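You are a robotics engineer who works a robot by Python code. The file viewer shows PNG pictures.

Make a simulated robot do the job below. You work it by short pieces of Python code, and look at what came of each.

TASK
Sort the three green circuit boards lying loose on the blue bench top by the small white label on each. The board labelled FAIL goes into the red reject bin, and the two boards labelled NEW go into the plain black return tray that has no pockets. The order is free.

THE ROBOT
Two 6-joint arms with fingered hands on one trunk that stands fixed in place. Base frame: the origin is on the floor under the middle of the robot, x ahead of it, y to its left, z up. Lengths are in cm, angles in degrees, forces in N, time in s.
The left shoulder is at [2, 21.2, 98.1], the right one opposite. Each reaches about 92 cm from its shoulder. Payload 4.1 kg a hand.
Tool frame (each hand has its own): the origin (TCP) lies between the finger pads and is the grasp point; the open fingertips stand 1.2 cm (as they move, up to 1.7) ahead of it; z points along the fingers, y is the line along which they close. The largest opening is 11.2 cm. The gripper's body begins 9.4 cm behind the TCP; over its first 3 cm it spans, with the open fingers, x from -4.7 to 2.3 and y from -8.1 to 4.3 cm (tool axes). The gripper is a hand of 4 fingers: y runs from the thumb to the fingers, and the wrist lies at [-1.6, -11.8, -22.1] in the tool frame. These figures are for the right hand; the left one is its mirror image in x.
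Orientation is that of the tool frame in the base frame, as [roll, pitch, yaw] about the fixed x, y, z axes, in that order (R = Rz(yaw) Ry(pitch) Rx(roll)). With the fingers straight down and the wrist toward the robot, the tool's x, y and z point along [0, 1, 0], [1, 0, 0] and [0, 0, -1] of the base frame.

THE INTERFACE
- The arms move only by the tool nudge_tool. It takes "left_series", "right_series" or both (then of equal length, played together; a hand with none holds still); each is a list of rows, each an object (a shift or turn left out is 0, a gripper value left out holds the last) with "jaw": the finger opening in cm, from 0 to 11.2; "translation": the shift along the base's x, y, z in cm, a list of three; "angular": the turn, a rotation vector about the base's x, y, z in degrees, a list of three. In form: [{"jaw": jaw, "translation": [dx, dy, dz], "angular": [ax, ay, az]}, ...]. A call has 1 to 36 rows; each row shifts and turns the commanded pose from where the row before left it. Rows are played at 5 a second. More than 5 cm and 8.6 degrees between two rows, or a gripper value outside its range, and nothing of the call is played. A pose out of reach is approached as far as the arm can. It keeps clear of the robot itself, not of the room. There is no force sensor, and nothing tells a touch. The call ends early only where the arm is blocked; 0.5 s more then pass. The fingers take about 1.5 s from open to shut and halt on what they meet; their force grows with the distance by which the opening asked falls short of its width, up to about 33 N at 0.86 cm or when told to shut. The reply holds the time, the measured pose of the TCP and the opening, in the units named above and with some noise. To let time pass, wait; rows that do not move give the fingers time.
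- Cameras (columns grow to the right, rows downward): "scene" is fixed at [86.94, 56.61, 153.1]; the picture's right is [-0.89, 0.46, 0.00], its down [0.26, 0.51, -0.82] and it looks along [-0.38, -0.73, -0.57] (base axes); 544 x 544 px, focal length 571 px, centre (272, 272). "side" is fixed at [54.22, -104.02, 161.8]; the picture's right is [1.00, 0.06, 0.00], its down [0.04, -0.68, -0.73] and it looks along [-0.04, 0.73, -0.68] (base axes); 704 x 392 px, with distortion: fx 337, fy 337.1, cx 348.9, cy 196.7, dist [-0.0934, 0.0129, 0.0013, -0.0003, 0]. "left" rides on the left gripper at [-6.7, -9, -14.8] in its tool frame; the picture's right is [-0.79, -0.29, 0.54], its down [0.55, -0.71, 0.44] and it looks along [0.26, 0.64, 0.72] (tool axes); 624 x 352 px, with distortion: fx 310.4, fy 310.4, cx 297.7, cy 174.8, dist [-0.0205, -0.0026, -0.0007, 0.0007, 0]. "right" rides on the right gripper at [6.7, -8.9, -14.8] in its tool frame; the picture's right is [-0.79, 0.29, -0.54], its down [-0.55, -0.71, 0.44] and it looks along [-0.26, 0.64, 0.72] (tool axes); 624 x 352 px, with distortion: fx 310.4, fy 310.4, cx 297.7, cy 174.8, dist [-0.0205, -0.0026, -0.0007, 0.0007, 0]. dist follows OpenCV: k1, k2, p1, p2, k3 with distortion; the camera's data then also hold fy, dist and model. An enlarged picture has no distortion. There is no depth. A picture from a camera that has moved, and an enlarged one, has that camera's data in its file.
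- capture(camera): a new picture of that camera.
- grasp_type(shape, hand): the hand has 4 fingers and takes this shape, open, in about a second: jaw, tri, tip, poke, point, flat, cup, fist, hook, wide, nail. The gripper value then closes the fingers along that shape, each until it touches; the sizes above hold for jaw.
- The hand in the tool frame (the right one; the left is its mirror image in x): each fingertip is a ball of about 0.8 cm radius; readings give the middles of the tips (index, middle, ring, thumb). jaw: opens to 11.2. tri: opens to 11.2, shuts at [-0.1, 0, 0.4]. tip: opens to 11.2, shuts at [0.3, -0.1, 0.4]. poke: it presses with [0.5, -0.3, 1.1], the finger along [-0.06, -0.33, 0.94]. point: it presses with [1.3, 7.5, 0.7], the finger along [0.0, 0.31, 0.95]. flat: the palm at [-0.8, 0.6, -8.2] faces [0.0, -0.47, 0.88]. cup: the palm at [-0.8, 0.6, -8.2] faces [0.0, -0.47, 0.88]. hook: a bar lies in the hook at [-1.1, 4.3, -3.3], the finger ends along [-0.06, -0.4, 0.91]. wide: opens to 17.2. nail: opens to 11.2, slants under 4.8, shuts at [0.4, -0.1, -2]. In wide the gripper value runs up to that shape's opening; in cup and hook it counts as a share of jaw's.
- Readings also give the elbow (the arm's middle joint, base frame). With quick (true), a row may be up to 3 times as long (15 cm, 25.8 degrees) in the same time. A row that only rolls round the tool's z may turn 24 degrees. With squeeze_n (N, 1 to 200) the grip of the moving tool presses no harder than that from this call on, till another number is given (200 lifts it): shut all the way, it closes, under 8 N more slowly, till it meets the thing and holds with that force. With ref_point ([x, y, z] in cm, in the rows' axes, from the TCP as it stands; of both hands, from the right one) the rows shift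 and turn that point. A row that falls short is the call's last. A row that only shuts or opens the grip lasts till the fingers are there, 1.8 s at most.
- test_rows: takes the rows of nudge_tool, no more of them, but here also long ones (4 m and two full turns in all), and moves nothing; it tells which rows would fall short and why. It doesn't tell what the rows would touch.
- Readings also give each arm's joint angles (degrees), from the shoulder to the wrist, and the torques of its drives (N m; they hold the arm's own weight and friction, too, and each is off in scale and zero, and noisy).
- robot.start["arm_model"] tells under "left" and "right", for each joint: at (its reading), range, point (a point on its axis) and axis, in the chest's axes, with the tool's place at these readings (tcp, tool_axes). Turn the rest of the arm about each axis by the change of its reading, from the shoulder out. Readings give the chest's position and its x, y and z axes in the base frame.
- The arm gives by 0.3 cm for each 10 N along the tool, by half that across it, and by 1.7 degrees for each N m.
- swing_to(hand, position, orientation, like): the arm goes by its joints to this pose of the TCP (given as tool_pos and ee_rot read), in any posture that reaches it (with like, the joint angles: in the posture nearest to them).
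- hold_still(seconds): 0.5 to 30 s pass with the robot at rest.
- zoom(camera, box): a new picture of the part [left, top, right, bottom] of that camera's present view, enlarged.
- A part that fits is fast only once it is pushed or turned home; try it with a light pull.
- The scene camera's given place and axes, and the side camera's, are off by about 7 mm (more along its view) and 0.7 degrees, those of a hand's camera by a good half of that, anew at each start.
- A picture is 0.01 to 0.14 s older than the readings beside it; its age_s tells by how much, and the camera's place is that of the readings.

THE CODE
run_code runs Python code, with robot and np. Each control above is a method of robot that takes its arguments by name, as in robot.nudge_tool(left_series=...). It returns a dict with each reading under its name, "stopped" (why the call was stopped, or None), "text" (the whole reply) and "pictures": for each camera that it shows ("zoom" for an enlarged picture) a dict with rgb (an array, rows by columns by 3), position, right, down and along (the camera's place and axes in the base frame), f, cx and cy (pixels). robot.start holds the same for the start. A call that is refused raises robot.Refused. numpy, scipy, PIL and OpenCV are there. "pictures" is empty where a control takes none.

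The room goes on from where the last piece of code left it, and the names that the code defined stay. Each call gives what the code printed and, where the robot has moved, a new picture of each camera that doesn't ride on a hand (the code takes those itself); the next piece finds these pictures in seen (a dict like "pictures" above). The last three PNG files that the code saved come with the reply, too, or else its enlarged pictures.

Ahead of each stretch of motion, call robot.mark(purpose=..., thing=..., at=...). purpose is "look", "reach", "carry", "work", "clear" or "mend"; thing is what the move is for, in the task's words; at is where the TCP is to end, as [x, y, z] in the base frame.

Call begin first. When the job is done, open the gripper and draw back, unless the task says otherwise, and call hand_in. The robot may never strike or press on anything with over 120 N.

Request:
begin()

```text
The code runs in /workdir/runs/start0.
time: 0.0
left_tool_pos: [46.28, -2.33, 112.33]
left_ee_rot: [-179.9, -0.1, 69.5]
left_grip_width: 11.16
left_shape: jaw
left_fingertips: [[-1.14, 6.24, 0.39], [1.13, 6.42, 0.3], [3.46, 6.49, -0.04], [0.01, -6.38, 0.19]]
left_joint angles: [-47.1, 19.6, 0.0, 96.6, -38.0, 48.9, 42.2]
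left_joint torques: [-3.1, -7.89, 1.16, -7.5, -1.09, -0.53, -0.12]
left_elbow: [12.78, 22.15, 133.9]
right_tool_pos: [35.01, -39.91, 122.06]
right_ee_rot: [180.0, 0.0, 69.4]
right_grip_width: 11.17
right_shape: jaw
right_fingertips: [[1.16, 6.29, 0.45], [-1.12, 6.42, 0.38], [-3.42, 6.39, 0.0], [0.07, -6.35, 0.23]]
right_joint angles: [-14.9, -14.3, 0.0, 95.3, -39.2, 71.8, 32.3]
right_joint torques: [-1.8, -1.93, 0.66, -5.56, -1.26, -0.8, 0.04]
right_elbow: [-3.84, -35.16, 132.33]
chest position: [0.04, -0.01, 98.09]
chest axes: [[1.0, 0.0, 0.0], [0.0, 1.0, 0.0], [0.0, 0.0, 1.0]]
at 0 s; pictures: scene, side
```

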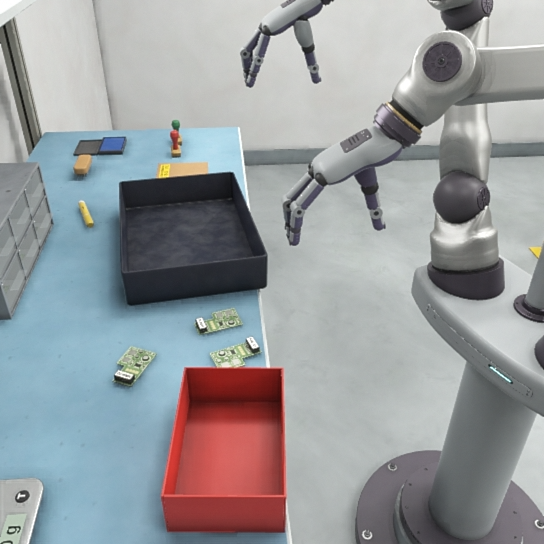

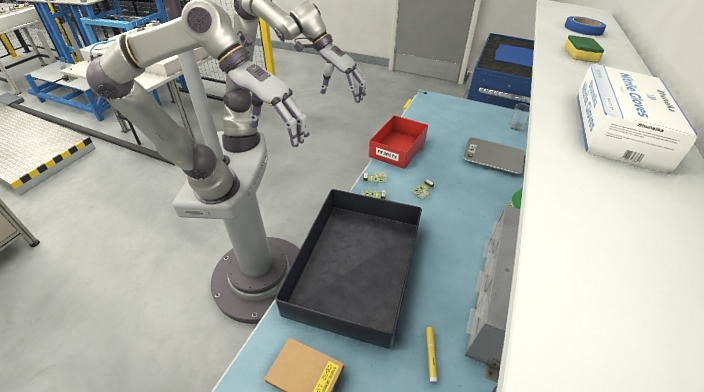

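```python
import numpy as np, cv2, json
from PIL import Image
print(robot.start.keys())
print(robot.start['arm_model'])
for c,p in robot.start['pictures'].items():
    print(c,{k:v for k,v in p.items() if k!='rgb'})
z1=robot.zoom(camera='scene',box=[100,290,280,400])
z2=robot.zoom(camera='side',box=[345,155,455,215])
for z in (z1,z2):
    print({k:(v if k!='rgb' else v.shape) for k,v in z['pictures']['zoom'].items()})
```

```text
dict_keys(['stopped', 'text', 'time', 'left_tool_pos', 'left_ee_rot', 'left_grip_width', 'left_shape', 'left_fingertips', 'left_joint angles', 'left_joint torques', 'left_elbow', 'right_tool_pos', 'right_ee_rot', 'right_grip_width', 'right_shape', 'right_fingertips', 'right_joint angles', 'right_joint torques', 'right_elbow', 'chest position', 'chest axes', 'pictures', 'arm_model'])
{'left': {'at': [-47.11, 19.57, 0.0, 96.57, -38.02, 48.91, 42.16], 'range': [[-129.0, 129.0], [-84.0, 118.0], [0.0, 0.0], [2.0, 147.0], [-164.0, 164.0], [-115.0, 115.0], [-172.0, 172.0]], 'point': [[2.0, 15.66, -15.14], [2.0, 21.19, 0.0], [4.55, 22.23, 10.82], [12.82, 21.86, 35.79], [19.39, 14.97, 37.57], [35.83, 3.46, 36.5], [39.77, 1.98, 30.91]], 'axis': [[0.0, 0.3429, 0.9394], [0.7327, 0.6393, -0.2334], [0.0, 0.0, 0.0], [0.7327, 0.6393, -0.2334], [-0.6109, 0.769, 0.1884], [0.7619, 0.5064, 0.4038], [-0.5636, 0.2113, 0.7986]], 'slides': [False, False, False, False, False, False, False], 'tcp': [46.32, -2.24, 14.36], 'tool_axes': [[0.3506, 0.9365, -0.0003], [0.9365, -0.3506, 0.0001], [0.0, -0.0003, -1.0]]}, 'right': {'at': [-14.92, -14.34, 0.0, 95.34, -39.23, 71.81, 32.28], 'range': [[-129.0, 129.0], [-84.0, 118.0], [0.0, 0.0], [2.0, 147.0], [-164.0, 164.0], [-115.0, 115.0], [-172.0, 172.0]], 'point': [[2.0, -15.66, -15.14], [2.0, -21.19, 0.0], [-0.67, -25.57, 9.92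], [-3.51, -35.24, 34.22], [4.52, -34.95, 39.64], [23.39, -37.3, 46.13], [27.34, -38.78, 40.53]], 'axis': [[0.0, 0.3429, -0.9394], [-0.2574, 0.9077, 0.3313], [0.0, 0.0, 0.0], [-0.2574, 0.9077, 0.3313], [0.9544, 0.1852, 0.2341], [-0.1038, 0.9412, -0.3215], [0.5638, -0.2106, -0.7986]], 'slides': [False, False, False, False, False, False, False], 'tcp': [35.04, -39.89, 23.99], 'tool_axes': [[0.3499, 0.9368, 0.0], [0.9368, -0.3499, 0.0001], [0.0001, 0.0, -1.0]]}}
scene {'position': array([ 86.94,  56.61, 153.1 ]), 'right': array([-0.8879,  0.4599,  0.    ]), 'down': array([ 0.2632,  0.5081, -0.8201]), 'along': array([-0.3772, -0.7282, -0.5722]), 'f': 571.2, 'cx': 272.0, 'cy': 272.0, 'age_s': 0.032}
right {'position': array([ 29.02, -30.51, 136.76]), 'right': array([-0.009 , -0.8429,  0.538 ]), 'down': array([-0.859 , -0.2689, -0.4356]), 'along': array([ 0.5118, -0.4661, -0.7216]), 'f': 310.4, 'cx': 297.7, 'cy': 174.8, 'fy': 310.4, 'dist': array([-0.0205, -0.0026, -0.0007,  0.0007,  0.    ]), 'model': 'radial', 'age_s': 0.039}
left {'position': array([ 35.59,  -5.38, 127.23]), 'right': array([-0.547 , -0.6405, -0.5389]), 'down': array([-0.4715,  0.7678, -0.434 ]), 'along': array([ 0.6917,  0.0167, -0.7219]), 'f': 310.4, 'cx': 297.7, 'cy': 174.8, 'fy': 310.4, 'dist': array([-0.0205, -0.0026, -0.0007,  0.0007,  0.    ]), 'model': 'radial', 'age_s': 0.017}
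side {'position': array([  54.22, -104.02,  161.8 ]), 'right': array([0.9983, 0.0575, 0.    ]), 'down': array([ 0.039, -0.678, -0.734]), 'along': array([-0.0422,  0.7328, -0.6791]), 'f': 337.0, 'cx': 348.9, 'cy': 196.7, 'fy': 337.1, 'dist': array([-0.0934,  0.0129,  0.0013, -0.0003,  0.    ]), 'model': 'radial', 'age_s': 0.048}
{'position': array([ 86.94,  56.61, 153.1 ]), 'right': array([-0.8879,  0.4599,  0.    ]), 'down': array([ 0.2632,  0.5081, -0.8201]), 'along': array([-0.3772, -0.7282, -0.5722]), 'f': 1726.4, 'cx': 519.8, 'cy': 51.4, 'age_s': 0.032, 'rgb': (544, 544, 3)}
{'position': array([  54.22, -104.02,  161.8 ]), 'right': array([0.9983, 0.0575, 0.    ]), 'down': array([ 0.039, -0.678, -0.734]), 'along': array([-0.0422,  0.7328, -0.6791]), 'f': 2132.7, 'cx': 24.9, 'cy': 270.3, 'age_s': 0.048, 'rgb': (390, 704, 3)}
at 0 s; pictures: 002_zoom.png, 003_zoom.png
```

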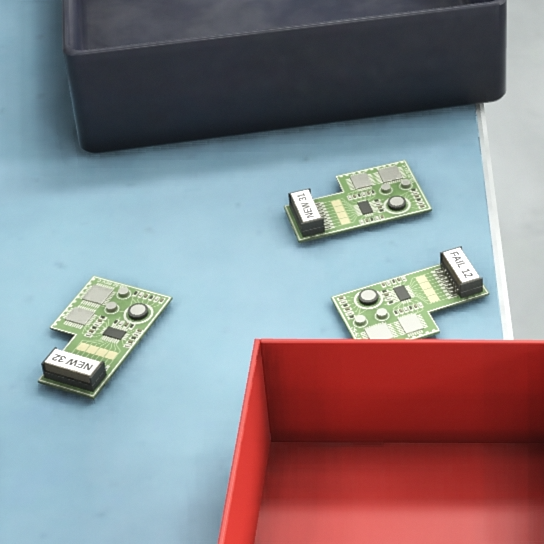

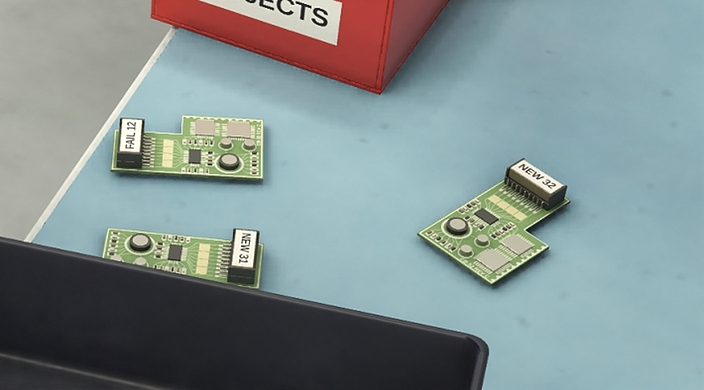

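```python
Z={}
def zoom(name,cam,box):
    z=robot.zoom(camera=cam,box=box)['pictures']['zoom']; Z[name]=z
    Image.fromarray(z['rgb']).save(name+'.png'); return z
zoom('sa','scene',[185,290,275,380])
zoom('sb','scene',[90,325,180,415])
zoom('ta','side',[345,160,445,216]);
for k,z in Z.items(): print(k,z['f'],z['cx'],z['cy'],z['rgb'].shape)
```

```text
sa 3452.9 525.9 -108.8 (544, 544, 3)
sb 3452.9 1100.1 -320.4 (544, 544, 3)
ta 2326.1 30.9 256.1 (390, 704, 3)
at 0 s; pictures: sa.png, sb.png, ta.png
```

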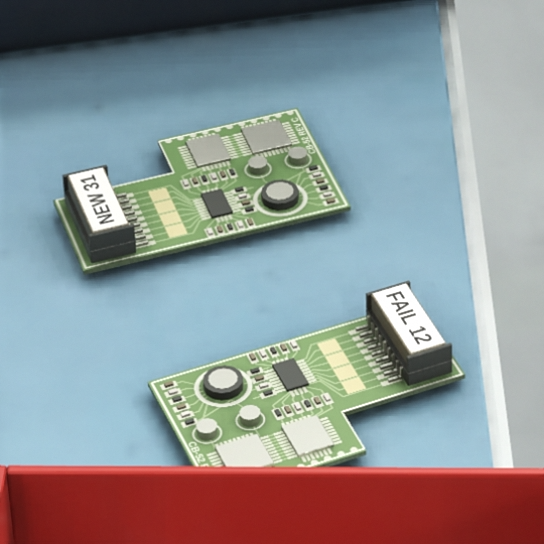

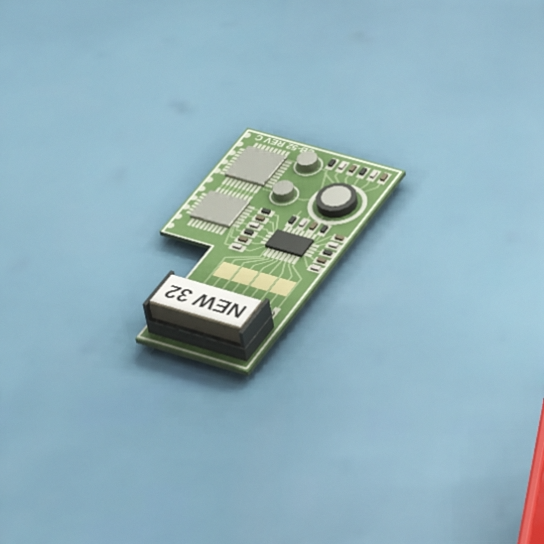

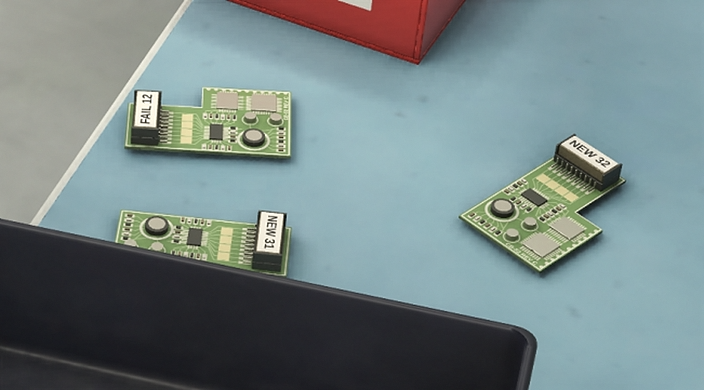

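```python
def ray(p,uv):
    u,v=uv
    if 'dist' in p and p.get('dist') is not None:
        K=np.array([[p['f'],0,p['cx']],[0,p.get('fy',p['f']),p['cy']],[0,0,1]])
        x,y=cv2.undistortPoints(np.array([[[u,v]]],float),K,np.array(p['dist'],float))[0,0]
    else:
        x=(u-p['cx'])/p['f']; y=(v-p['cy'])/p['f']
    d=x*np.array(p['right'])+y*np.array(p['down'])+np.array(p['along'])
    return np.array(p['position'],float),d/np.linalg.norm(d)
def tri(*obs):
    A=np.zeros((3,3));b=np.zeros(3);rs=[ray(p,uv) for p,uv in obs]
    for o,d in rs:
        M=np.eye(3)-np.outer(d,d);A+=M;b+=M@o
    X=np.linalg.solve(A,b)
    return X,[np.linalg.norm(np.cross(X-o,d)) for o,d in rs]
def onz(p,uv,z):
    o,d=ray(p,uv);return o+d*(z-o[2])/d[2]
def proj(p,X):
    X=np.atleast_2d(X)-np.array(p['position'])
    c=np.stack([X@np.array(p['right']),X@np.array(p['down']),X@np.array(p['along'])],1)
    K=np.array([[p['f'],0,p['cx']],[0,p.get('fy',p['f']),p['cy']],[0,0,1]])
    return cv2.projectPoints(c,np.zeros(3),np.zeros(3),K,np.array(p.get('dist',np.zeros(5)),float))[0][:,0]
np.set_printoptions(precision=2,suppress=True,linewidth=150)
pairs={'32A':('sb',(405,172),(459,216)),'32B':('sb',(247,128),(540,271)),'32C':('sb',(161,232),(603,230)),'32D':('sb',(213,247),(577,212)),'32E':('sb',(136,338),(626,179)),
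'fA':('sa',(149,383),(291,156)),'fC':('sa',(366,451),(203,87)),'fD':('sa',(343,414),(203,107)),'31A':('sa',(350,208),(122,210)),'31F':('sa',(85,270),(291,227)),
'32cap':('sb',(336,196),(502,205)),'fcap':('sa',(223,379),(254,135)),'31cap':('sa',(280,191),(157,223)),
'32lab':('sb',(206,301),(590,156)),'flab':('sa',(410,316),(146,109)),'31lab':('sa',(97,199),(270,232))}
for k,(s,a,b) in pairs.items():
    print(k,*tri((Z[s],a),(Z['ta'],b)))
zoom('s_bin','scene',[130,350,320,540]);zoom('s_tray','scene',[100,150,290,340]);zoom('t_all','side',[250,100,470,360]);
for c in ('left','right'): Image.fromarray(robot.start['pictures'][c]['rgb']).save('st_'+c+'.jpg')
```

```text
32A [ 70.74 -17.18  85.09] [np.float64(0.3196352935659952), np.float64(0.3196352935659893)]
32B [ 74.29 -21.    85.15] [np.float64(0.2810015772741184), np.float64(0.28100157727409536)]
32C [ 77.65 -17.86  85.18] [np.float64(0.257600976455442), np.float64(0.2576009764554387)]
32D [ 76.52 -16.61  85.18] [np.float64(0.25574536168731016), np.float64(0.2557453616873259)]
32E [ 79.29 -14.04  85.26] [np.float64(0.2965015011309449), np.float64(0.2965015011309609)]
fA [ 62.6  -13.09  85.06] [np.float64(0.36253742301571634), np.float64(0.36253742301571634)]
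fC [58.17 -7.77 85.05] [np.float64(0.43594413059786735), np.float64(0.43594413059788034)]
fD [58.15 -9.42 85.04] [np.float64(0.40467790772076656), np.float64(0.40467790772077183)]
31A [ 54.13 -17.63  84.94] [np.float64(0.37857538496515064), np.float64(0.37857538496516474)]
31F [ 62.45 -18.49  85.07] [np.float64(0.3462213853919592), np.float64(0.3462213853919523)]
32cap [ 72.86 -16.68  85.49] [np.float64(0.3321469048576891), np.float64(0.3321469048576613)]
fcap [ 60.74 -11.94  85.39] [np.float64(0.39495872681290056), np.float64(0.39495872681291266)]
31cap [ 55.88 -18.91  85.32] [np.float64(0.37644564086508353), np.float64(0.3764456408650822)]
32lab [ 77.38 -13.52  86.24] [np.float64(0.2839125481587727), np.float64(0.2839125481587593)]
flab [ 55.17 -11.15  86.16] [np.float64(0.4105380301889511), np.float64(0.4105380301889555)]
31lab [ 61.32 -20.14  86.16] [np.float64(0.35658614831404734), np.float64(0.3565861483140349)]
at 0 s; pictures: s_bin.png, s_tray.png, t_all.png
```

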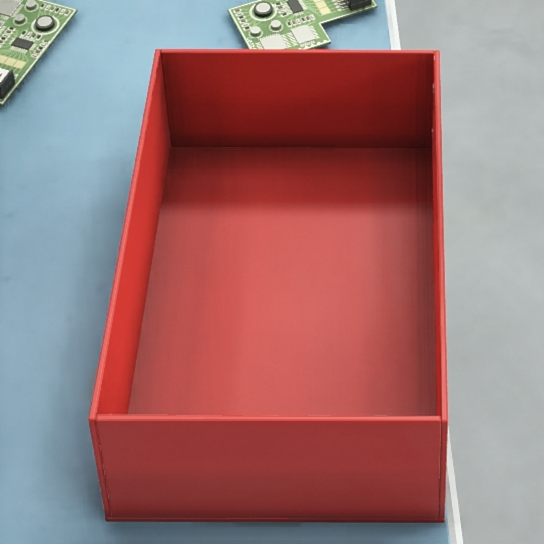

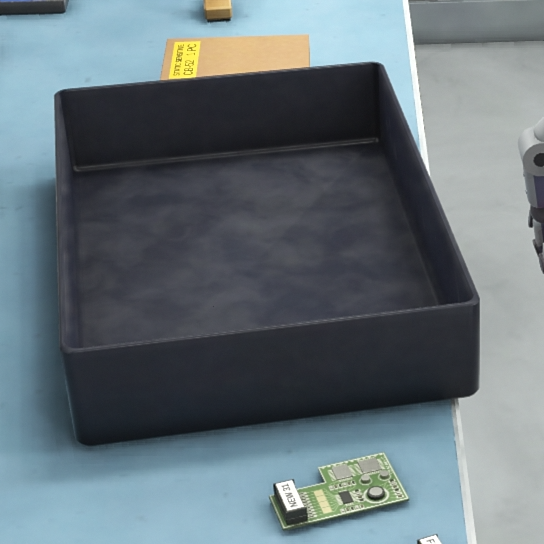

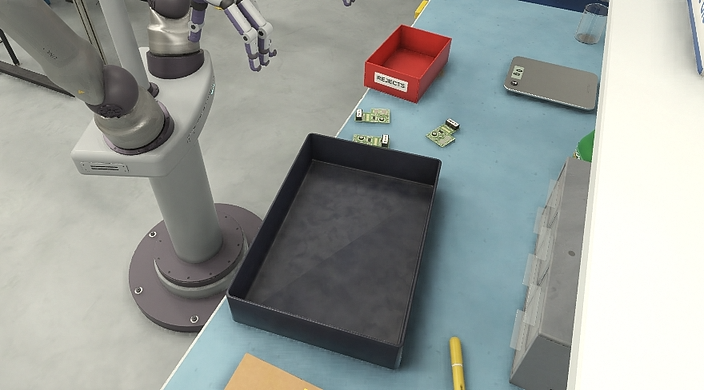

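```python
for n,a,b in [('bin1',(157,50),(420,80)),('bin2',(439,51),(365,62)),('bin3',(447,419),(401,25)),('bin4',(91,418),(452,38)),
              ('tr1',(62,350),(441,160)),('tr2',(479,301),(310,133)),('tr3',(381,62),(227,293)),('tr4',(56,92),(402,345))]:
    print(n,*tri((Z['s_bin' if n[0]=='b' else 's_tray'],a),(Z['t_all'],b)))
print(*tri((Z['s_tray'],(82,444)),(Z['t_all'],(437,186))))
for c in ('left','right'): Image.fromarray(robot.start['pictures'][c]['rgb']).resize((1248,704),Image.LANCZOS).save('st_'+c+'.png')
```

```text
bin1 [69.59 -4.76 92.06] [np.float64(0.3321890035946018), np.float64(0.33218900359458986)]
bin2 [56.27  2.09 92.09] [np.float64(0.4834801928651447), np.float64(0.48348019286515537)]
bin3 [66.24 21.39 92.15] [np.float64(0.5293699907036807), np.float64(0.529369990703673)]
bin4 [79.58 14.79 92.47] [np.float64(0.3993119473495198), np.float64(0.3993119473495352)]
tr1 [ 71.62 -32.92  92.69] [np.float64(0.2007807309399457), np.float64(0.20078073093996623)]
tr2 [ 44.76 -26.18  92.43] [np.float64(0.31638234908166146), np.float64(0.3163823490816811)]
tr3 [ 35.11 -64.29  92.15] [np.float64(0.13619050584977746), np.float64(0.13619050584978415)]
tr4 [ 62.04 -71.1   92.3 ] [np.float64(0.018425019071315586), np.float64(0.018425019071337326)]
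[ 71.68 -32.88  85.  ] [np.float64(0.02602212872077066), np.float64(0.026022128720767486)]
at 0 s; pictures: st_left.png, st_right.png
```

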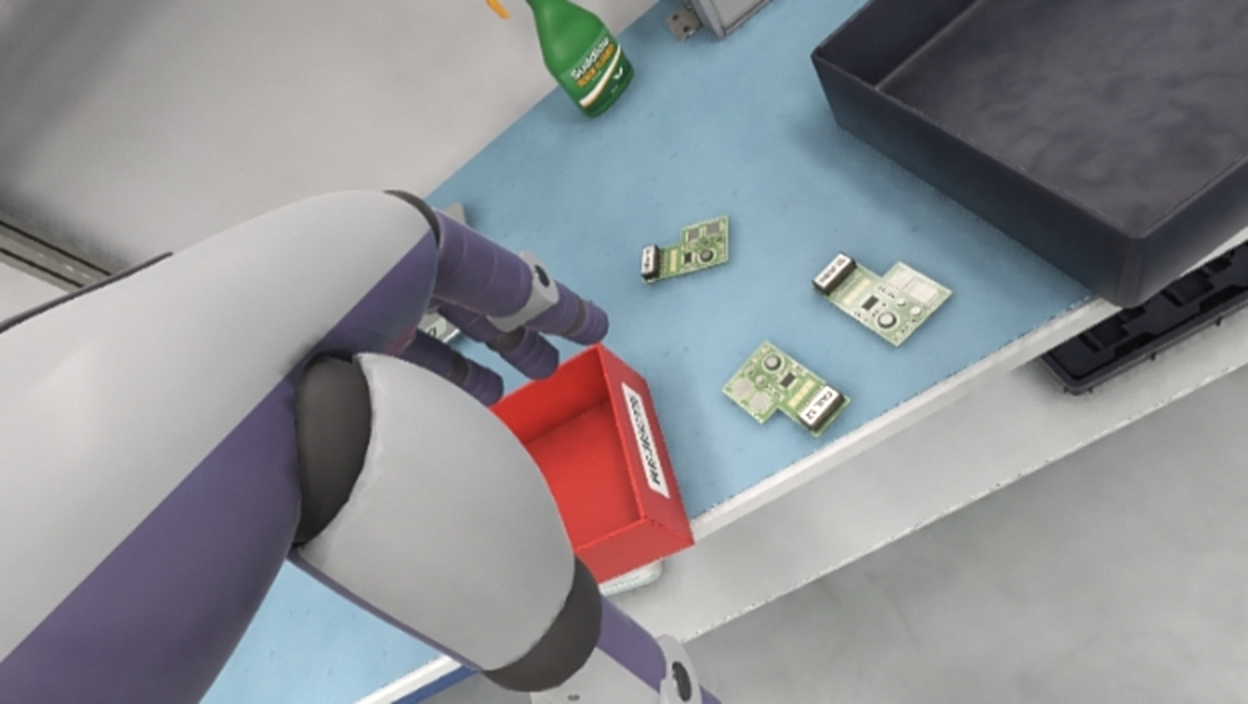

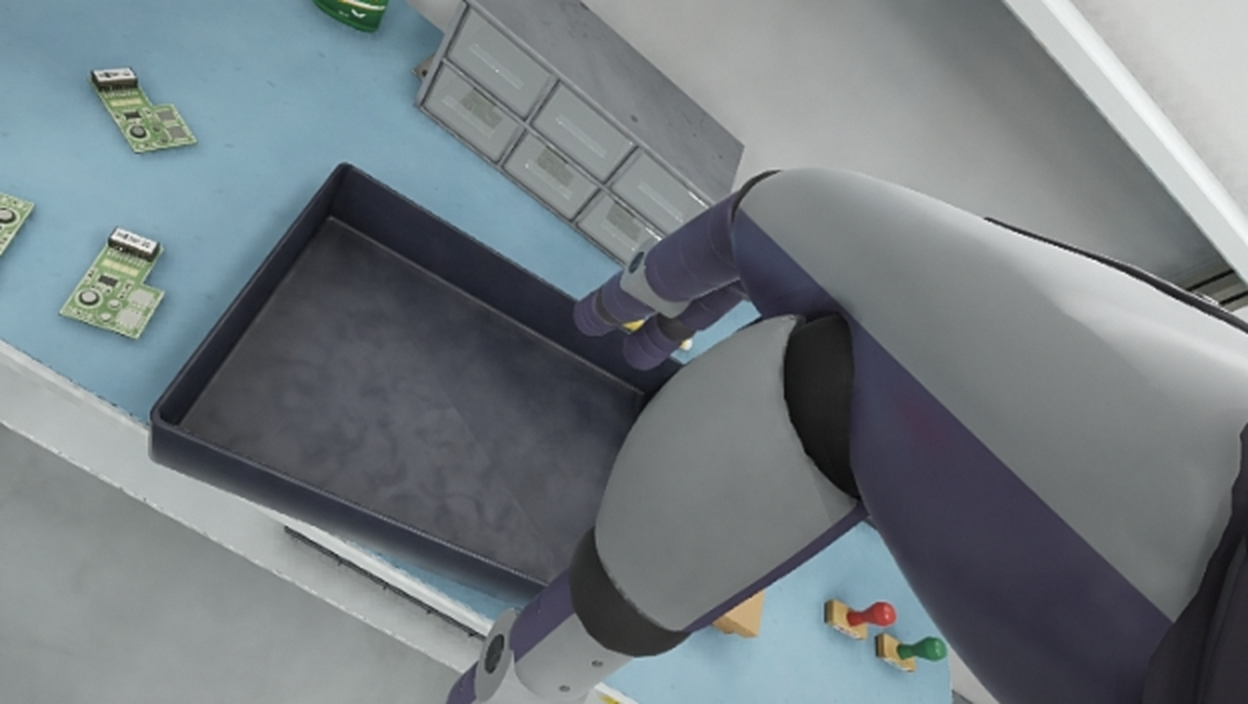

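```python
zoom('l1','left',[350,110,490,230]);zoom('l2','left',[300,90,400,160]);zoom('r1','right',[0,20,130,180]);
for k in ('l1','l2','r1'): print({a:(b if a!='rgb' else b.shape) for a,b in Z[k].items()})
```

```text
{'position': array([ 35.59,  -5.38, 127.23]), 'right': array([-0.55, -0.64, -0.54]), 'down': array([-0.47,  0.77, -0.43]), 'along': array([ 0.69,  0.02, -0.72]), 'f': 898.4, 'cx': -44.2, 'cy': 188.6, 'age_s': 0.017, 'rgb': (350, 624, 3)}
{'position': array([ 35.59,  -5.38, 127.23]), 'right': array([-0.55, -0.64, -0.54]), 'down': array([-0.47,  0.77, -0.43]), 'along': array([ 0.69,  0.02, -0.72]), 'f': 1548.9, 'cx': 50.4, 'cy': 424.0, 'age_s': 0.017, 'rgb': (350, 624, 3)}
{'position': array([ 29.02, -30.51, 136.76]), 'right': array([-0.01, -0.84,  0.54]), 'down': array([-0.86, -0.27, -0.44]), 'along': array([ 0.51, -0.47, -0.72]), 'f': 659.4, 'cx': 725.9, 'cy': 338.2, 'age_s': 0.039, 'rgb': (350, 624, 3)}
at 0 s; pictures: l1.png, l2.png, r1.png
```

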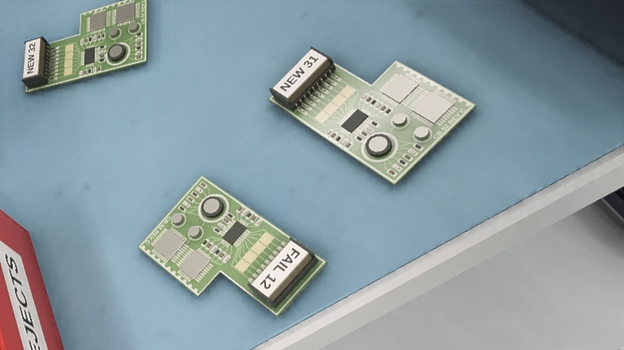

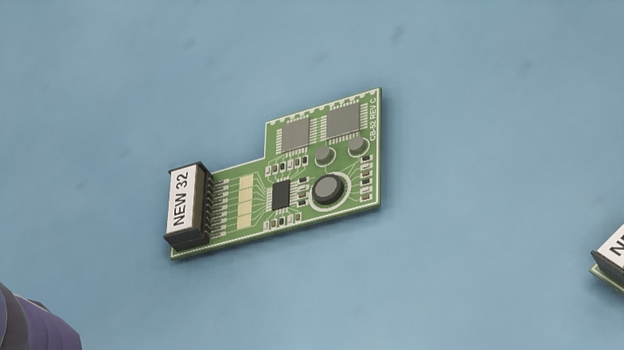

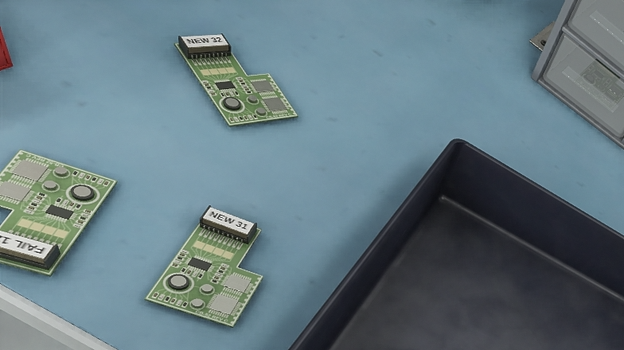

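```python
from scipy.optimize import least_squares
from scipy.spatial.transform import Rotation as Rot
CAM={'sa':'scene','sb':'scene','s_bin':'scene','s_tray':'scene','ta':'side','t_all':'side','l1':'left','l2':'left','r1':'right','Lst':'left','Rst':'right'}
Z['Lst']=robot.start['pictures']['left'];Z['Rst']=robot.start['pictures']['right']
OBS={
'32A':{'sb':(405,172),'ta':(459,216),'l2':(380,205),'r1':(230,124)},
'32B':{'sb':(247,128),'ta':(540,271),'l2':(381,88),'r1':(297,115)},
'32C':{'sb':(161,232),'ta':(603,230),'l2':(266,122),'r1':(269,73)},
'32D':{'sb':(213,247),'ta':(577,212),'l2':(265,158),'r1':(247,75)},
'32E':{'sb':(136,338),'ta':(626,179)},
'32F':{'sb':(247,371),'l2':(171,259),'r1':(175,43)},
'fA':{'sa':(149,383),'ta':(291,156),'l1':(202,177),'r1':(116,181)},
'fB':{'ta':(291,92),'l1':(139,247),'r1':(22,150)},
'fC':{'sa':(366,451),'ta':(203,87),'l1':(197,294)},
'fD':{'sa':(343,414),'ta':(203,107),'l1':(220,270),'r1':(13,209)},
'fE':{'sa':(464,374),'l1':(276,314)},
'fF':{'ta':(125,147),'l1':(326,261),'r1':(49,274)},
'31A':{'sa':(350,208),'ta':(122,210),'l1':(394,183),'r1':(146,298)},
'31B':{'sa':(297,110),'l1':(475,105),'r1':(233,325)},
'31C':{'sa':(159,139),'l1':(395,61),'r1':(263,276)},
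'31D':{'sa':(169,174),'l1':(371,85),'r1':(237,267)},
'31E':{'sa':(54,200),'r1':(261,230)},
'31F':{'sa':(85,270),'ta':(291,227),'l1':(269,98)},
'32lab':{'sb':(206,301),'ta':(590,156),'l2':(180,199),'r1':(204,41)},
'flab':{'sa':(410,316),'ta':(146,109),'l1':(281,271)},
'31lab':{'sa':(97,199),'ta':(270,232),'l1':(299,74),'r1':(229,221)},
'bin1':{'s_bin':(157,50),'t_all':(420,80),'Lst':(300,172)},
'bin2':{'s_bin':(439,51),'t_all':(365,62),'Lst':(323,259.5)},
'bin3':{'s_bin':(447,419),'t_all':(401,25)},'bin4':{'s_bin':(91,418),'t_all':(452,38)},
'tr1':{'s_tray':(62,350),'t_all':(441,160),'r1':(457,140),'Lst':(406,27)},
'tr2':{'s_tray':(479,301),'t_all':(310,133),'Rst':(76,208),'Lst':(570,119)},
'tr3':{'s_tray':(381,62),'t_all':(227,293)},'tr4':{'s_tray':(56,92),'t_all':(402,345)}}
cams=['scene','side','left','right']
def corr(p,d):
    q=dict(p);R=Rot.from_rotvec(np.radians(d[3:])).as_matrix()
    q['position']=np.array(p['position'])+d[:3]
    for k in('right','down','along'): q[k]=R@np.array(p[k])
    return q
names=list(OBS)
X0=np.array([tri(*[(Z[k],uv) for k,uv in OBS[n].items()])[0] for n in names])
def res(x):
    D=x[:24].reshape(4,6);zb=x[24];X=x[25:].reshape(-1,3);r=[]
    C={k:corr(Z[k],D[cams.index(c)]) for k,c in CAM.items()}
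    for i,n in enumerate(names):
        for k,uv in OBS[n].items():
            s=1.3 if n[:2] not in('bi','tr') else 2.5
            r+=list((proj(C[k],X[i])[0]-uv)/s)
        if n[-1] in 'ABCDEF': r.append((X[i,2]-zb)/0.02)
    for j in range(4):
        s=1 if j<2 else .55
        r+=list(D[j,:3]/(0.5*s))+list(D[j,3:]/(0.45*s))
    return np.array(r)
sol=least_squares(res,np.r_[np.zeros(24),85,X0.ravel()])
DC=sol.x[:24].reshape(4,6);print(DC,sol.x[24],np.sqrt(np.mean(sol.fun**2)))
P=dict(zip(names,sol.x[25:].reshape(-1,3)))
cov=np.linalg.inv(sol.jac.T@sol.jac);print('sd',np.sqrt(np.diag(cov))[24:31])
for n in names: print(n,P[n])
for b in('32','f','31'):
    print(b,[round(np.linalg.norm(P[b+u]-P[b+v]),2) for u,v in('AB','BC','CD','DE','EF','FA')],np.degrees(np.arctan2(*(P[b+'F']-P[b+'A'])[[1,0]])))
```

```text
[[ 0.05  0.16 -0.06 -0.09  0.46  0.23]
 [ 0.06  0.39 -0.46 -0.07  0.02 -0.29]
 [ 0.25  0.13 -0.16  0.11 -0.12  0.08]
 [-0.28 -0.3   0.31 -0.16 -0.07 -0.07]] 85.07311807857616 0.4679638435829354
sd [0.31 0.23 0.22 0.31 0.24 0.23 0.31]
32A [ 70.8  -17.51  85.07]
32B [ 74.32 -21.33  85.07]
32C [ 77.69 -18.21  85.07]
32D [ 76.55 -16.97  85.07]
32E [ 79.33 -14.4   85.08]
32F [ 76.98 -11.88  85.07]
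fA [ 62.66 -13.39  85.07]
fB [62.82 -8.3  85.07]
fC [58.29 -8.09 85.07]
fD [58.23 -9.75 85.07]
fE [54.46 -9.65 85.08]
fF [ 54.3  -13.08  85.07]
31A [ 54.24 -17.96  85.07]
31B [ 53.71 -23.09  85.07]
31C [ 58.23 -23.59  85.08]
31D [ 58.52 -21.92  85.07]
31E [ 62.18 -22.31  85.07]
31F [ 62.52 -18.85  85.08]
32lab [ 77.44 -13.78  86.17]
flab [ 55.27 -11.42  86.21]
31lab [ 61.41 -20.45  86.2 ]
bin1 [69.67 -5.01 92.01]
bin2 [56.42  1.78 92.05]
bin3 [66.36 21.12 91.95]
bin4 [79.66 14.48 92.17]
tr1 [ 71.6  -33.35  92.55]
tr2 [ 44.9  -26.51  92.63]
tr3 [ 35.37 -64.38  92.68]
tr4 [ 62.1  -71.22  92.6 ]
32 [np.float64(5.2), np.float64(4.59), np.float64(1.69), np.float64(3.79), np.float64(3.45), np.float64(8.36)] 42.33831851911671
f [np.float64(5.09), np.float64(4.54), np.float64(1.66), np.float64(3.78), np.float64(3.43), np.float64(8.36)] 177.8928707884477
31 [np.float64(5.15), np.float64(4.54), np.float64(1.69), np.float64(3.68), np.float64(3.48), np.float64(8.33)] -6.100009274512089
at 0 s; pictures: none, as the robot has not moved
```

```python
def Rt(yaw,tilt=0,lean=0):
    # fingers down; tilt about the pinch line (tool y), lean about tool x
    return Rot.from_euler('xyz',[180,0,yaw],degrees=True)*Rot.from_euler('y',tilt,degrees=True)*Rot.from_euler('x',lean,degrees=True)
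cmd={}
for h in('left','right'):
    m=robot.start['arm_model'][h]
    cmd[h]=[np.array(m['tcp'])+[0,0,98.1],Rot.from_matrix(np.array(m['tool_axes']).T)]
    print(h,cmd[h][0],cmd[h][1].as_euler('xyz',degrees=True))
B={}
for b in('32','f','31'):
    u=P[b+'F']-P[b+'A'];u[2]=0;u/=np.linalg.norm(u);v=np.array([u[1],-u[0],0])
    B[b]=dict(u=u,v=v,A=P[b+'A'],g=P[b+'A']+5.65*u+1.72*v,ang=np.degrees(np.arctan2(u[1],u[0])))
    print(b,B[b],(P[b+'lab']-P[b+'A'])@np.array([u,v,[0,0,1]]).T)
def test(h,poses):
    p,R=cmd[h];rows=[]
    for q,S in poses:
        q=np.array(q,float)
        rows.append({'translation':list(map(float,q-p)),'angular':list(map(float,np.degrees((S*R.inv()).as_rotvec())))});p,R=q,S
    r=robot.test_rows(**{h+'_series':rows});return r['text']
up=np.array([0,0,1.])
g=B['f']['g']
print('F',test('left',[(g+5*up,Rt(-2.1)),(g-1.5*up,Rt(-2.1)),(g+11*up,Rt(-2.1)),([67,7,96],Rt(25)),([67,7,84],Rt(25))]))
g=B['31']['g']
print('31',test('right',[(g+10*up,Rt(173.9)),(g-1.5*up,Rt(173.9)),(g+11*up,Rt(173.9)),([52,-45,96],Rt(150)),([52,-45,84],Rt(150))]))
g=B['32']['g']
for t in(0,10,-10):
    print('32',t,Rt(42.3,t).apply([-1.6,-11.8,-22.1]),test('right',[(g+10*up,Rt(42.3,t)),(g-1.5*up,Rt(42.3,t)),(g+11*up,Rt(42.3,t)),([58,-45,96],Rt(42)),([58,-45,84],Rt(42))]))
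```

```text
left [ 46.32  -2.24 112.46] [179.99   0.02  69.48]
right [ 35.04 -39.89 122.09] [179.99  -0.    69.52]
32 {'u': array([0.74, 0.67, 0.  ]), 'v': array([ 0.67, -0.74,  0.  ]), 'A': array([ 70.8 , -17.51,  85.07]), 'g': array([ 76.14, -14.97,  85.07]), 'ang': np.float64(42.33831851911671)} [7.42 1.72 1.1 ]
f {'u': array([-1.  ,  0.04,  0.  ]), 'v': array([0.04, 1.  , 0.  ]), 'A': array([ 62.66, -13.39,  85.07]), 'g': array([ 57.07, -11.46,  85.07]), 'ang': np.float64(177.8928707884477)} [7.46 1.7  1.14]
31 {'u': array([ 0.99, -0.11,  0.  ]), 'v': array([-0.11, -0.99,  0.  ]), 'A': array([ 54.24, -17.96,  85.07]), 'g': array([ 59.68, -20.28,  85.07]), 'ang': np.float64(-6.1000092745120895)} [7.39 1.71 1.13]
F every row is in reach
left fingertips at the last pose, as now bent (base frame): [[68.6, 0.8, 83.6], [70.7, 1.7, 83.6], [72.8, 2.6, 84.0], [64.3, 12.8, 83.8]]
31 every row is in reach
right fingertips at the last pose, as now bent (base frame): [[54.1, -38.9, 83.6], [56.2, -40.0, 83.6], [58.1, -41.2, 84.0], [48.8, -50.5, 83.8]]
32 0 [-9.12  7.65 22.1 ] right hand would fall short: row 1, 2, 3 (row 1: the arm would meet the other arm; short by 6.2 cm and 3.0 degrees; another posture of the arm reaches the last pose)
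right fingertips at the last pose, as now bent (base frame): [[63.1, -48.9, 83.6], [61.5, -50.5, 83.6], [59.8, -52.0, 84.0], [53.7, -40.2, 83.8]]
32 10 [-11.95   5.08  21.49] right hand would fall short: row 1, 2, 3 (row 1: the arm would meet the other arm; short by 1.3 cm and 1.0 degrees; another posture of the arm reaches the last pose)
right fingertips at the last pose, as now bent (base frame): [[63.1, -48.9, 83.6], [61.5, -50.5, 83.6], [59.8, -52.0, 84.0], [53.7, -40.2, 83.8]]
32 -10 [-6.27 10.25 22.04] right hand would fall short: row 1, 2, 3, 4 (row 1: the arm would meet the other arm; short by 10.6 cm and 6.0 degrees; another posture of the arm reaches the last pose)
right fingertips at the last pose, as now bent (base frame): [[63.1, -48.9, 83.6], [61.5, -50.5, 83.6], [59.8, -52.0, 84.0], [53.7, -40.2, 83.8]]
at 0 s; pictures: scene, side
```

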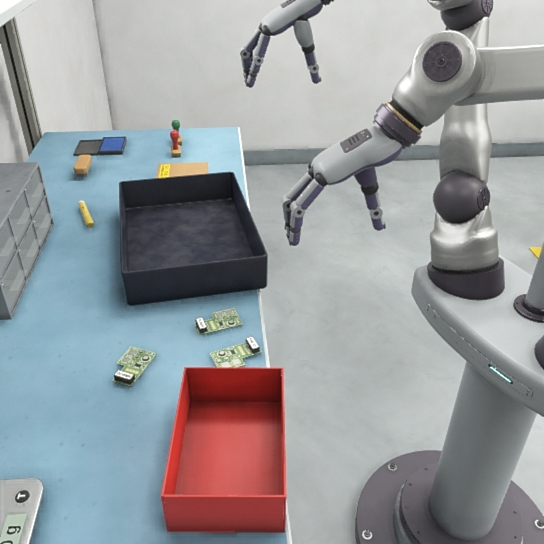

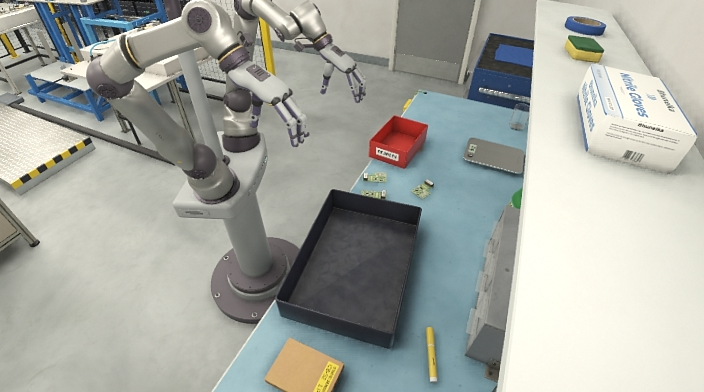

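```python
from scipy.interpolate import CubicSpline, PchipInterpolator
from scipy.spatial.transform import Slerp
jaw={'left':11.2,'right':11.2}
def plan(h,way,R1=None,j1=None,step=3.5,ang=7.5,rs=(0,1),js=(0,1),nmin=2):
    p0,R0=cmd[h];R1=R0 if R1 is None else R1
    W=np.array([p0]+[np.array(w,float) for w in way])
    d=np.r_[0,np.cumsum(np.linalg.norm(np.diff(W,axis=0),axis=1)+1e-6)];f=PchipInterpolator(d/d[-1],W)
    rv=(R1*R0.inv()).as_rotvec()
    for n in range(nmin,37):
        t=np.linspace(0,1,n+1);s=0.45*t+0.55*(3*t**2-2*t**3)
        pos=f(s);a=np.clip((s-rs[0])/(rs[1]-rs[0]),0,1)
        if np.linalg.norm(np.diff(pos,axis=0),axis=1).max()<=step and np.diff(a).max()*np.degrees(np.linalg.norm(rv))<=ang: break
    else: raise ValueError('too long')
    rows=[]
    for i in range(n):
        r={'translation':[float(x) for x in pos[i+1]-pos[i]],'angular':[float(x) for x in np.degrees(rv)*(a[i+1]-a[i])]}
        if j1 is not None: r['jaw']=float(jaw[h]+(j1-jaw[h])*np.clip((s[i+1]-js[0])/(js[1]-js[0]),0,1))
        rows.append(r)
    return rows
def play(h,rows,**kw):
    global last
    r=robot.nudge_tool(**{h+'_series':rows},**kw);last=r
    for w in rows:
        cmd[h][0]=cmd[h][0]+np.array(w.get('translation',[0,0,0]));cmd[h][1]=Rot.from_rotvec(np.radians(w.get('angular',[0,0,0])))*cmd[h][1]
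        if 'jaw' in w: jaw[h]=w['jaw']
    show(h,r);return r
def tips(h,r):
    return np.array(r[h+'_tool_pos'])+Rot.from_euler('xyz',r[h+'_ee_rot'],degrees=True).apply(np.array(r[h+'_fingertips']))
def show(h,r):
    print('t',r['time'],'stopped',r['stopped'],'| cmd',cmd[h][0],'pos',r[h+'_tool_pos'],r[h+'_ee_rot'],'w',r[h+'_grip_width'])
    print('  tips',r[h+'_fingertips'],'\n  base',tips(h,r)[[0,3]].tolist().__repr__()[:0],tips(h,r)[0],tips(h,r)[3],'tq',r[h+'_joint torques'])
    if r['stopped']: print(r['text'])
g=B['f']['g'];hov=np.array([g[0],g[1],90.5])
robot.mark(purpose='reach',thing='board labelled FAIL',at=[float(g[0]),float(g[1]),84.0])
r=robot.grasp_type(shape='nail',hand='left');show('left',r)
rows=plan('left',[[55.5,-10.2,99],hov],Rt(-2.1),4.5,rs=(0,.92),js=(0,.7))
print(len(rows),robot.test_rows(left_series=rows)['text'])
r=play('left',rows)
c=robot.capture(camera='left')['pictures']['left'];Z['Lh']=c
Image.fromarray(c['rgb']).resize((1248,704),Image.LANCZOS).save('Lh.png')
```

```text
t 0.9 stopped None | cmd [ 46.32  -2.24 112.46] pos [46.27, -2.33, 112.34] [-179.9, -0.1, 69.5] w 10.82
  tips [[-1.18, 6.23, 0.44], [1.15, -1.38, -3.33], [2.74, -1.72, -3.57], [0.01, -6.38, 0.19]] 
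  base  [ 51.69  -5.62 111.89] [ 40.3   -0.09 112.16] tq [-3.07, -7.76, 0.9, -7.78, -1.02, -0.5, -0.17]
14 every row is in reach
left fingertips at the last pose, as now bent (base frame): [[55.6, -17.6, 90.0], [58.2, -10.1, 93.7], [59.8, -9.8, 94.0], [57.3, -5.1, 90.2]]
t 4.1 stopped None | cmd [ 57.07 -11.46  90.5 ] pos [56.94, -11.43, 90.33] [-180.0, -0.1, -2.0] w 4.51
  tips [[-0.92, 2.91, -1.98], [1.13, -1.63, -3.55], [2.7, -2.07, -4.45], [-0.12, -3.04, -1.73]] 
  base  [ 55.92 -14.31  92.31] [56.92 -8.39 92.06] tq [-6.83, -17.22, 1.23, -6.78, 0.09, -0.23, -0.16]
at 4 s; pictures: scene, side, Lh.png
```

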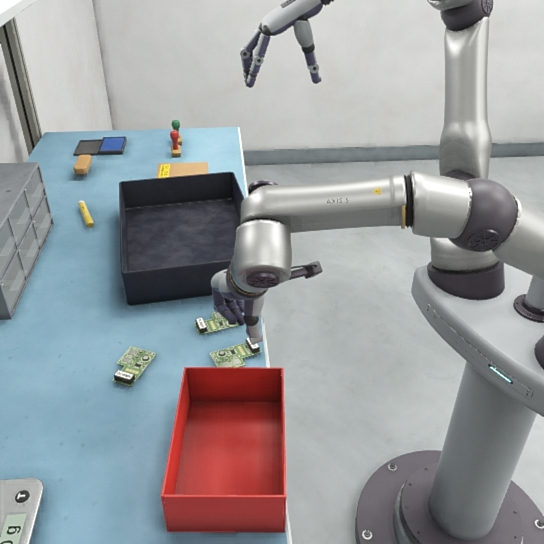

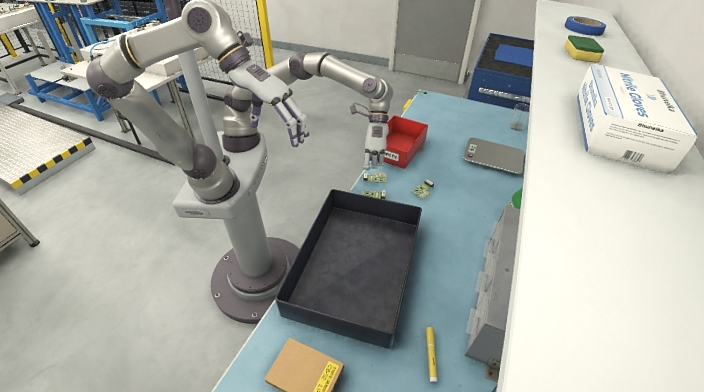

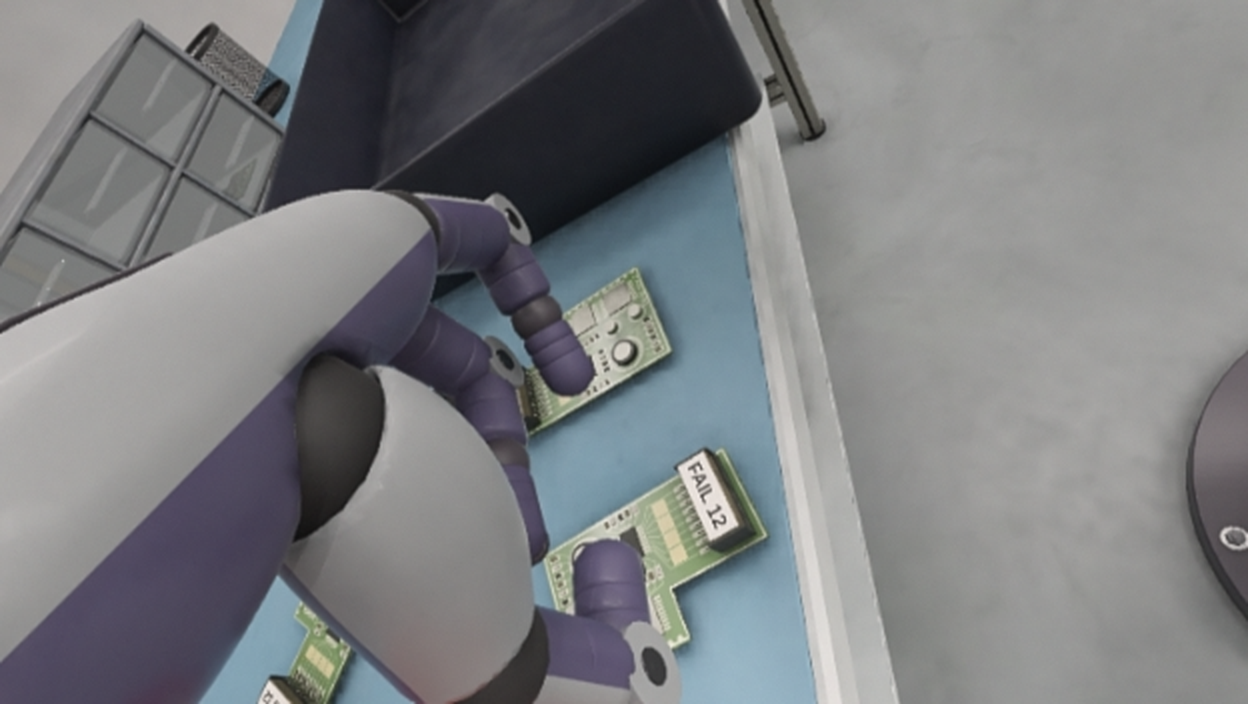

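```python
zoom('l3','left',[255,205,405,335]);zoom('l4','left',[240,110,380,230]);zoom('t2','side',[335,125,425,205])
for k,ns in(('l3',['fA','fC','fD','fE','fF','flab']),('l4',['31A','31B','31F'])):
    for n in ns: print(k,n,proj(corr(Z[k],np.zeros(6)),P[n]))
T=tips('left',last)
for k in('l3','l4','t2'): print(k,proj(Z[k],T))
```

```text
l3 fA [[154.05 192.28]]
l3 fC [[347.4  299.96]]
l3 fD [[322.36 234.6 ]]
l3 fE [[449.03 162.91]]
l3 fF [[391.67  48.28]]
l3 flab [[371.62 107.02]]
l4 31A [[382.93 191.76]]
l4 31B [[333.24  70.59]]
l4 31F [[155.96 325.7 ]]
l3 [[178.55 -61.14]
 [102.5  148.49]
 [  5.32 202.56]
 [234.84 208.33]]
l4 [[225.02 210.17]
 [141.91 439.26]
 [ 35.71 498.35]
 [286.54 504.66]]
t2 [[298.94 209.2 ]
 [331.93 153.76]
 [355.15 140.83]
 [313.86 161.94]]
at 4 s; pictures: l3.png, l4.png, t2.png
```

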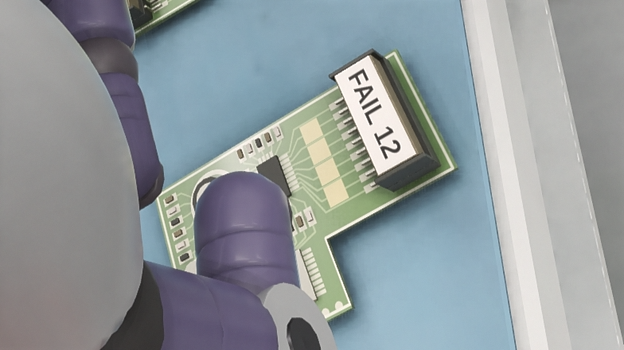

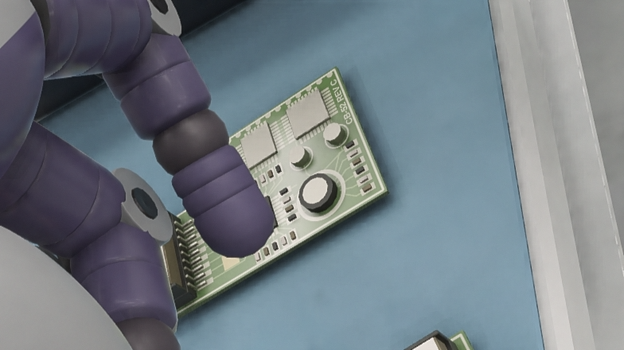

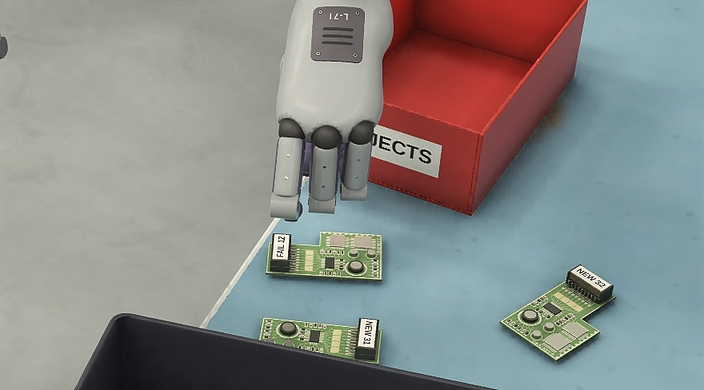

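```python
CAM.update(l3='left',l4='left')
for n,uv in dict(fA=(157,194),fC=(352,307),fD=(326,238),fE=(456,166),fF=(396,50),flab=(375,113)).items(): OBS[n]['l3']=uv
for n,uv in {'31A':(388,190),'31B':(336,67)}.items(): OBS[n]['l4']=uv
KNOWN=[('l3',T[3],(243,218),5),('l4',T[0],(233,217),5)]
def corr(p,d):
    q=dict(p);M=np.array([p['right'],p['down'],p['along']]).T
    q['position']=np.array(p['position'])+M@d[:3]
    M=M@Rot.from_rotvec(np.radians(d[3:])).as_matrix()
    q['right'],q['down'],q['along']=M.T
    return q
def BA():
    global DC,P,ZB
    names=list(OBS);X0=np.array([P[n] for n in names])
    movs=sorted({tuple(Z[k]['position']) for k in CAM if CAM[k] in('left','right')})
    nm=len(movs)
    def res(x):
        D=x[:24].reshape(4,6);zb=x[24];E=x[25:25+6*nm].reshape(-1,6);X=x[25+6*nm:].reshape(-1,3);r=[]
        C={k:corr(Z[k],D[cams.index(c)]+(E[movs.index(tuple(Z[k]['position']))] if c in('left','right') else 0)) for k,c in CAM.items()}
        for i,n in enumerate(names):
            for k,uv in OBS[n].items():
                s=1.3 if n[:2] not in('bi','tr') else 2.5
                if n.endswith('lab'): s=2.5
                r+=list((proj(C[k],X[i])[0]-uv)/s)
            if n[-1] in 'ABCDEF': r.append((X[i,2]-zb)/0.02)
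        for k,Xk,uv,s in KNOWN: r+=list((proj(C[k],Xk)[0]-uv)/s)
        for j in range(4):
            s=1 if j<2 else .55
            r+=list(D[j,:3]/(0.5*s))+list(D[j,3:]/(0.45*s))
        r+=list((E[:,:3]/0.04).ravel())+list((E[:,3:]/0.07).ravel())
        return np.array(r)
    sol=least_squares(res,np.r_[np.zeros(24),85,np.zeros(6*nm),X0.ravel()])
    DC=sol.x[:24].reshape(4,6);ZB=sol.x[24];P=dict(zip(names,sol.x[25+6*nm:].reshape(-1,3)))
    cov=np.linalg.inv(sol.jac.T@sol.jac);sd=np.sqrt(np.diag(cov))
    print(DC,'zb',ZB,'+-',sd[24],'rms',np.sqrt(np.mean(sol.fun**2)))
    for b in('32','f','31'):
        u=P[b+'F']-P[b+'A'];u[2]=0;u/=np.linalg.norm(u);v=np.array([u[1],-u[0],0])
        B[b]=dict(u=u,v=v,A=P[b+'A'],g=P[b+'A']+5.65*u+1.72*v,ang=np.degrees(np.arctan2(u[1],u[0])))
        i=25+6*nm+3*names.index(b+'D')
        print(b,B[b]['g'],round(B[b]['ang'],1),'sd',sd[i:i+3],[np.round((P[b+c]-P[b+'A'])@np.array([u,v]).T,2).tolist() for c in 'BCDEF'])
BA()
C3=corr(Z['l3'],DC[2])
for uv in[(330,75),(374,49),(437,163),(381,184),(386,192)]:
    for z in(ZB+1.13,ZB): print(uv,z-ZB,(onz(C3,uv,z)-B['f']['A'])@np.array([B['f']['u'],B['f']['v']]).T)
```

```text
[[-0.05  0.07  0.1   0.34  0.04 -0.42]
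 [ 0.07 -0.02  0.74 -0.06  0.22  0.27]
 [-0.11 -0.09  0.27 -0.04 -0.22  0.05]
 [ 0.43  0.12 -0.2   0.05  0.18  0.  ]] zb 85.26198286148943 +- 0.15933279939330822 rms 0.4194727379302117
32 [ 76.11 -15.01  85.26] 42.3 sd [0.11 0.12 0.16] [[0.02, 5.18], [4.6, 5.14], [4.6, 3.46], [8.37, 3.45], [8.34, -0.0]]
f [ 57.06 -11.51  85.26] 177.8 sd [0.07 0.08 0.16] [[0.01, 5.08], [4.53, 5.15], [4.53, 3.46], [8.31, 3.42], [8.31, -0.0]]
31 [ 59.68 -20.32  85.26] -6.1 sd [0.08 0.11 0.16] [[0.03, 5.15], [4.56, 5.15], [4.67, 3.46], [8.34, 3.47], [8.32, 0.0]]
(330, 75) 1.1299999999999955 [6.68 0.24]
(330, 75) 0.0 [ 6.33 -0.38]
(374, 49) 1.1299999999999955 [8.03 0.26]
(374, 49) 0.0 [ 7.76 -0.36]
(437, 163) 1.1299999999999955 [8.18 3.56]
(437, 163) 0.0 [7.92 3.15]
(381, 184) 1.1299999999999955 [6.75 3.36]
(381, 184) 0.0 [6.41 2.94]
(386, 192) 1.1299999999999955 [6.79 3.58]
(386, 192) 0.0 [6.45 3.17]
at 4 s; pictures: none, as the robot has not moved
```

```python
def grasp_pose(ti,tt,mid,dirn,tilt=0):
    # pose that lays the thumb->index line level along dirn with its middle at mid; tilt about that line
    ti,tt=np.array(ti),np.array(tt);y=(ti-tt)/np.linalg.norm(ti-tt);z=np.array([0,0,1.]);z=z-y*(y@z);z/=np.linalg.norm(z)
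    Mt=np.array([np.cross(y,z),y,z]).T
    Y=np.array(dirn,float);Zz=-up;Mb=np.array([np.cross(Y,Zz),Y,Zz]).T
    R=Rot.from_matrix(Mb@Rot.from_euler('y',tilt,degrees=True).as_matrix()@Mt.T)
    return np.array(mid)-R.apply((ti+tt)/2),R
ft=np.array(last['left_fingertips']);b=B['f']
mid=b['A']+5.62*b['u']+1.72*b['v'];mid[2]=85.4+0.8
p,R=grasp_pose(ft[0],ft[3],mid,-b['v']);print(p,R.as_euler('xyz',degrees=True),p+R.apply(ft))
off={'left':cmd['left'][0]-np.array(last['left_tool_pos'])};print(off)
rows=plan('left',[p+off['left']+2.5*up,p+off['left']],R,step=1.8,rs=(0,.6))
r=play('left',rows)
zoom('l5','left',[220,140,400,320]);zoom('t3','side',[345,150,405,200]);
print(proj(corr(Z['l5'],DC[2]),tips('left',r)),proj(corr(Z['l5'],DC[2]),np.array([P['f'+c] for c in 'ABCDEF'])))
```

```text
[ 57.62 -11.45  84.35] [-177.64   -0.32    5.44] [[ 56.98 -14.52  86.2 ]
 [ 58.58  -9.87  87.97]
 [ 60.1   -9.32  88.89]
 [ 57.21  -8.51  86.2 ]]
{'left': array([ 0.13, -0.03,  0.17])}
t 5.5 stopped None | cmd [ 57.75 -11.48  84.52] pos [57.7, -11.47, 84.51] [-177.9, -0.4, 5.6] w 4.51
  tips [[-0.92, 2.91, -1.98], [1.13, -1.63, -3.55], [2.7, -2.07, -4.45], [-0.12, -3.04, -1.73]] 
  base  [ 57.06 -14.53  86.38] [57.28 -8.52 86.35] tq [-7.0, -16.87, 0.87, -6.21, -0.11, -0.27, -0.19]
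[[257.28  83.16]
 [202.1  237.48]
 [131.02 277.37]
 [299.23 281.19]] [[150.76 200.02]
 [162.46 362.52]
 [292.09 316.36]
 [279.82 253.36]
 [400.04 201.04]
 [364.07  91.59]]
at 6 s; pictures: scene, side, l5.png, t3.png
```

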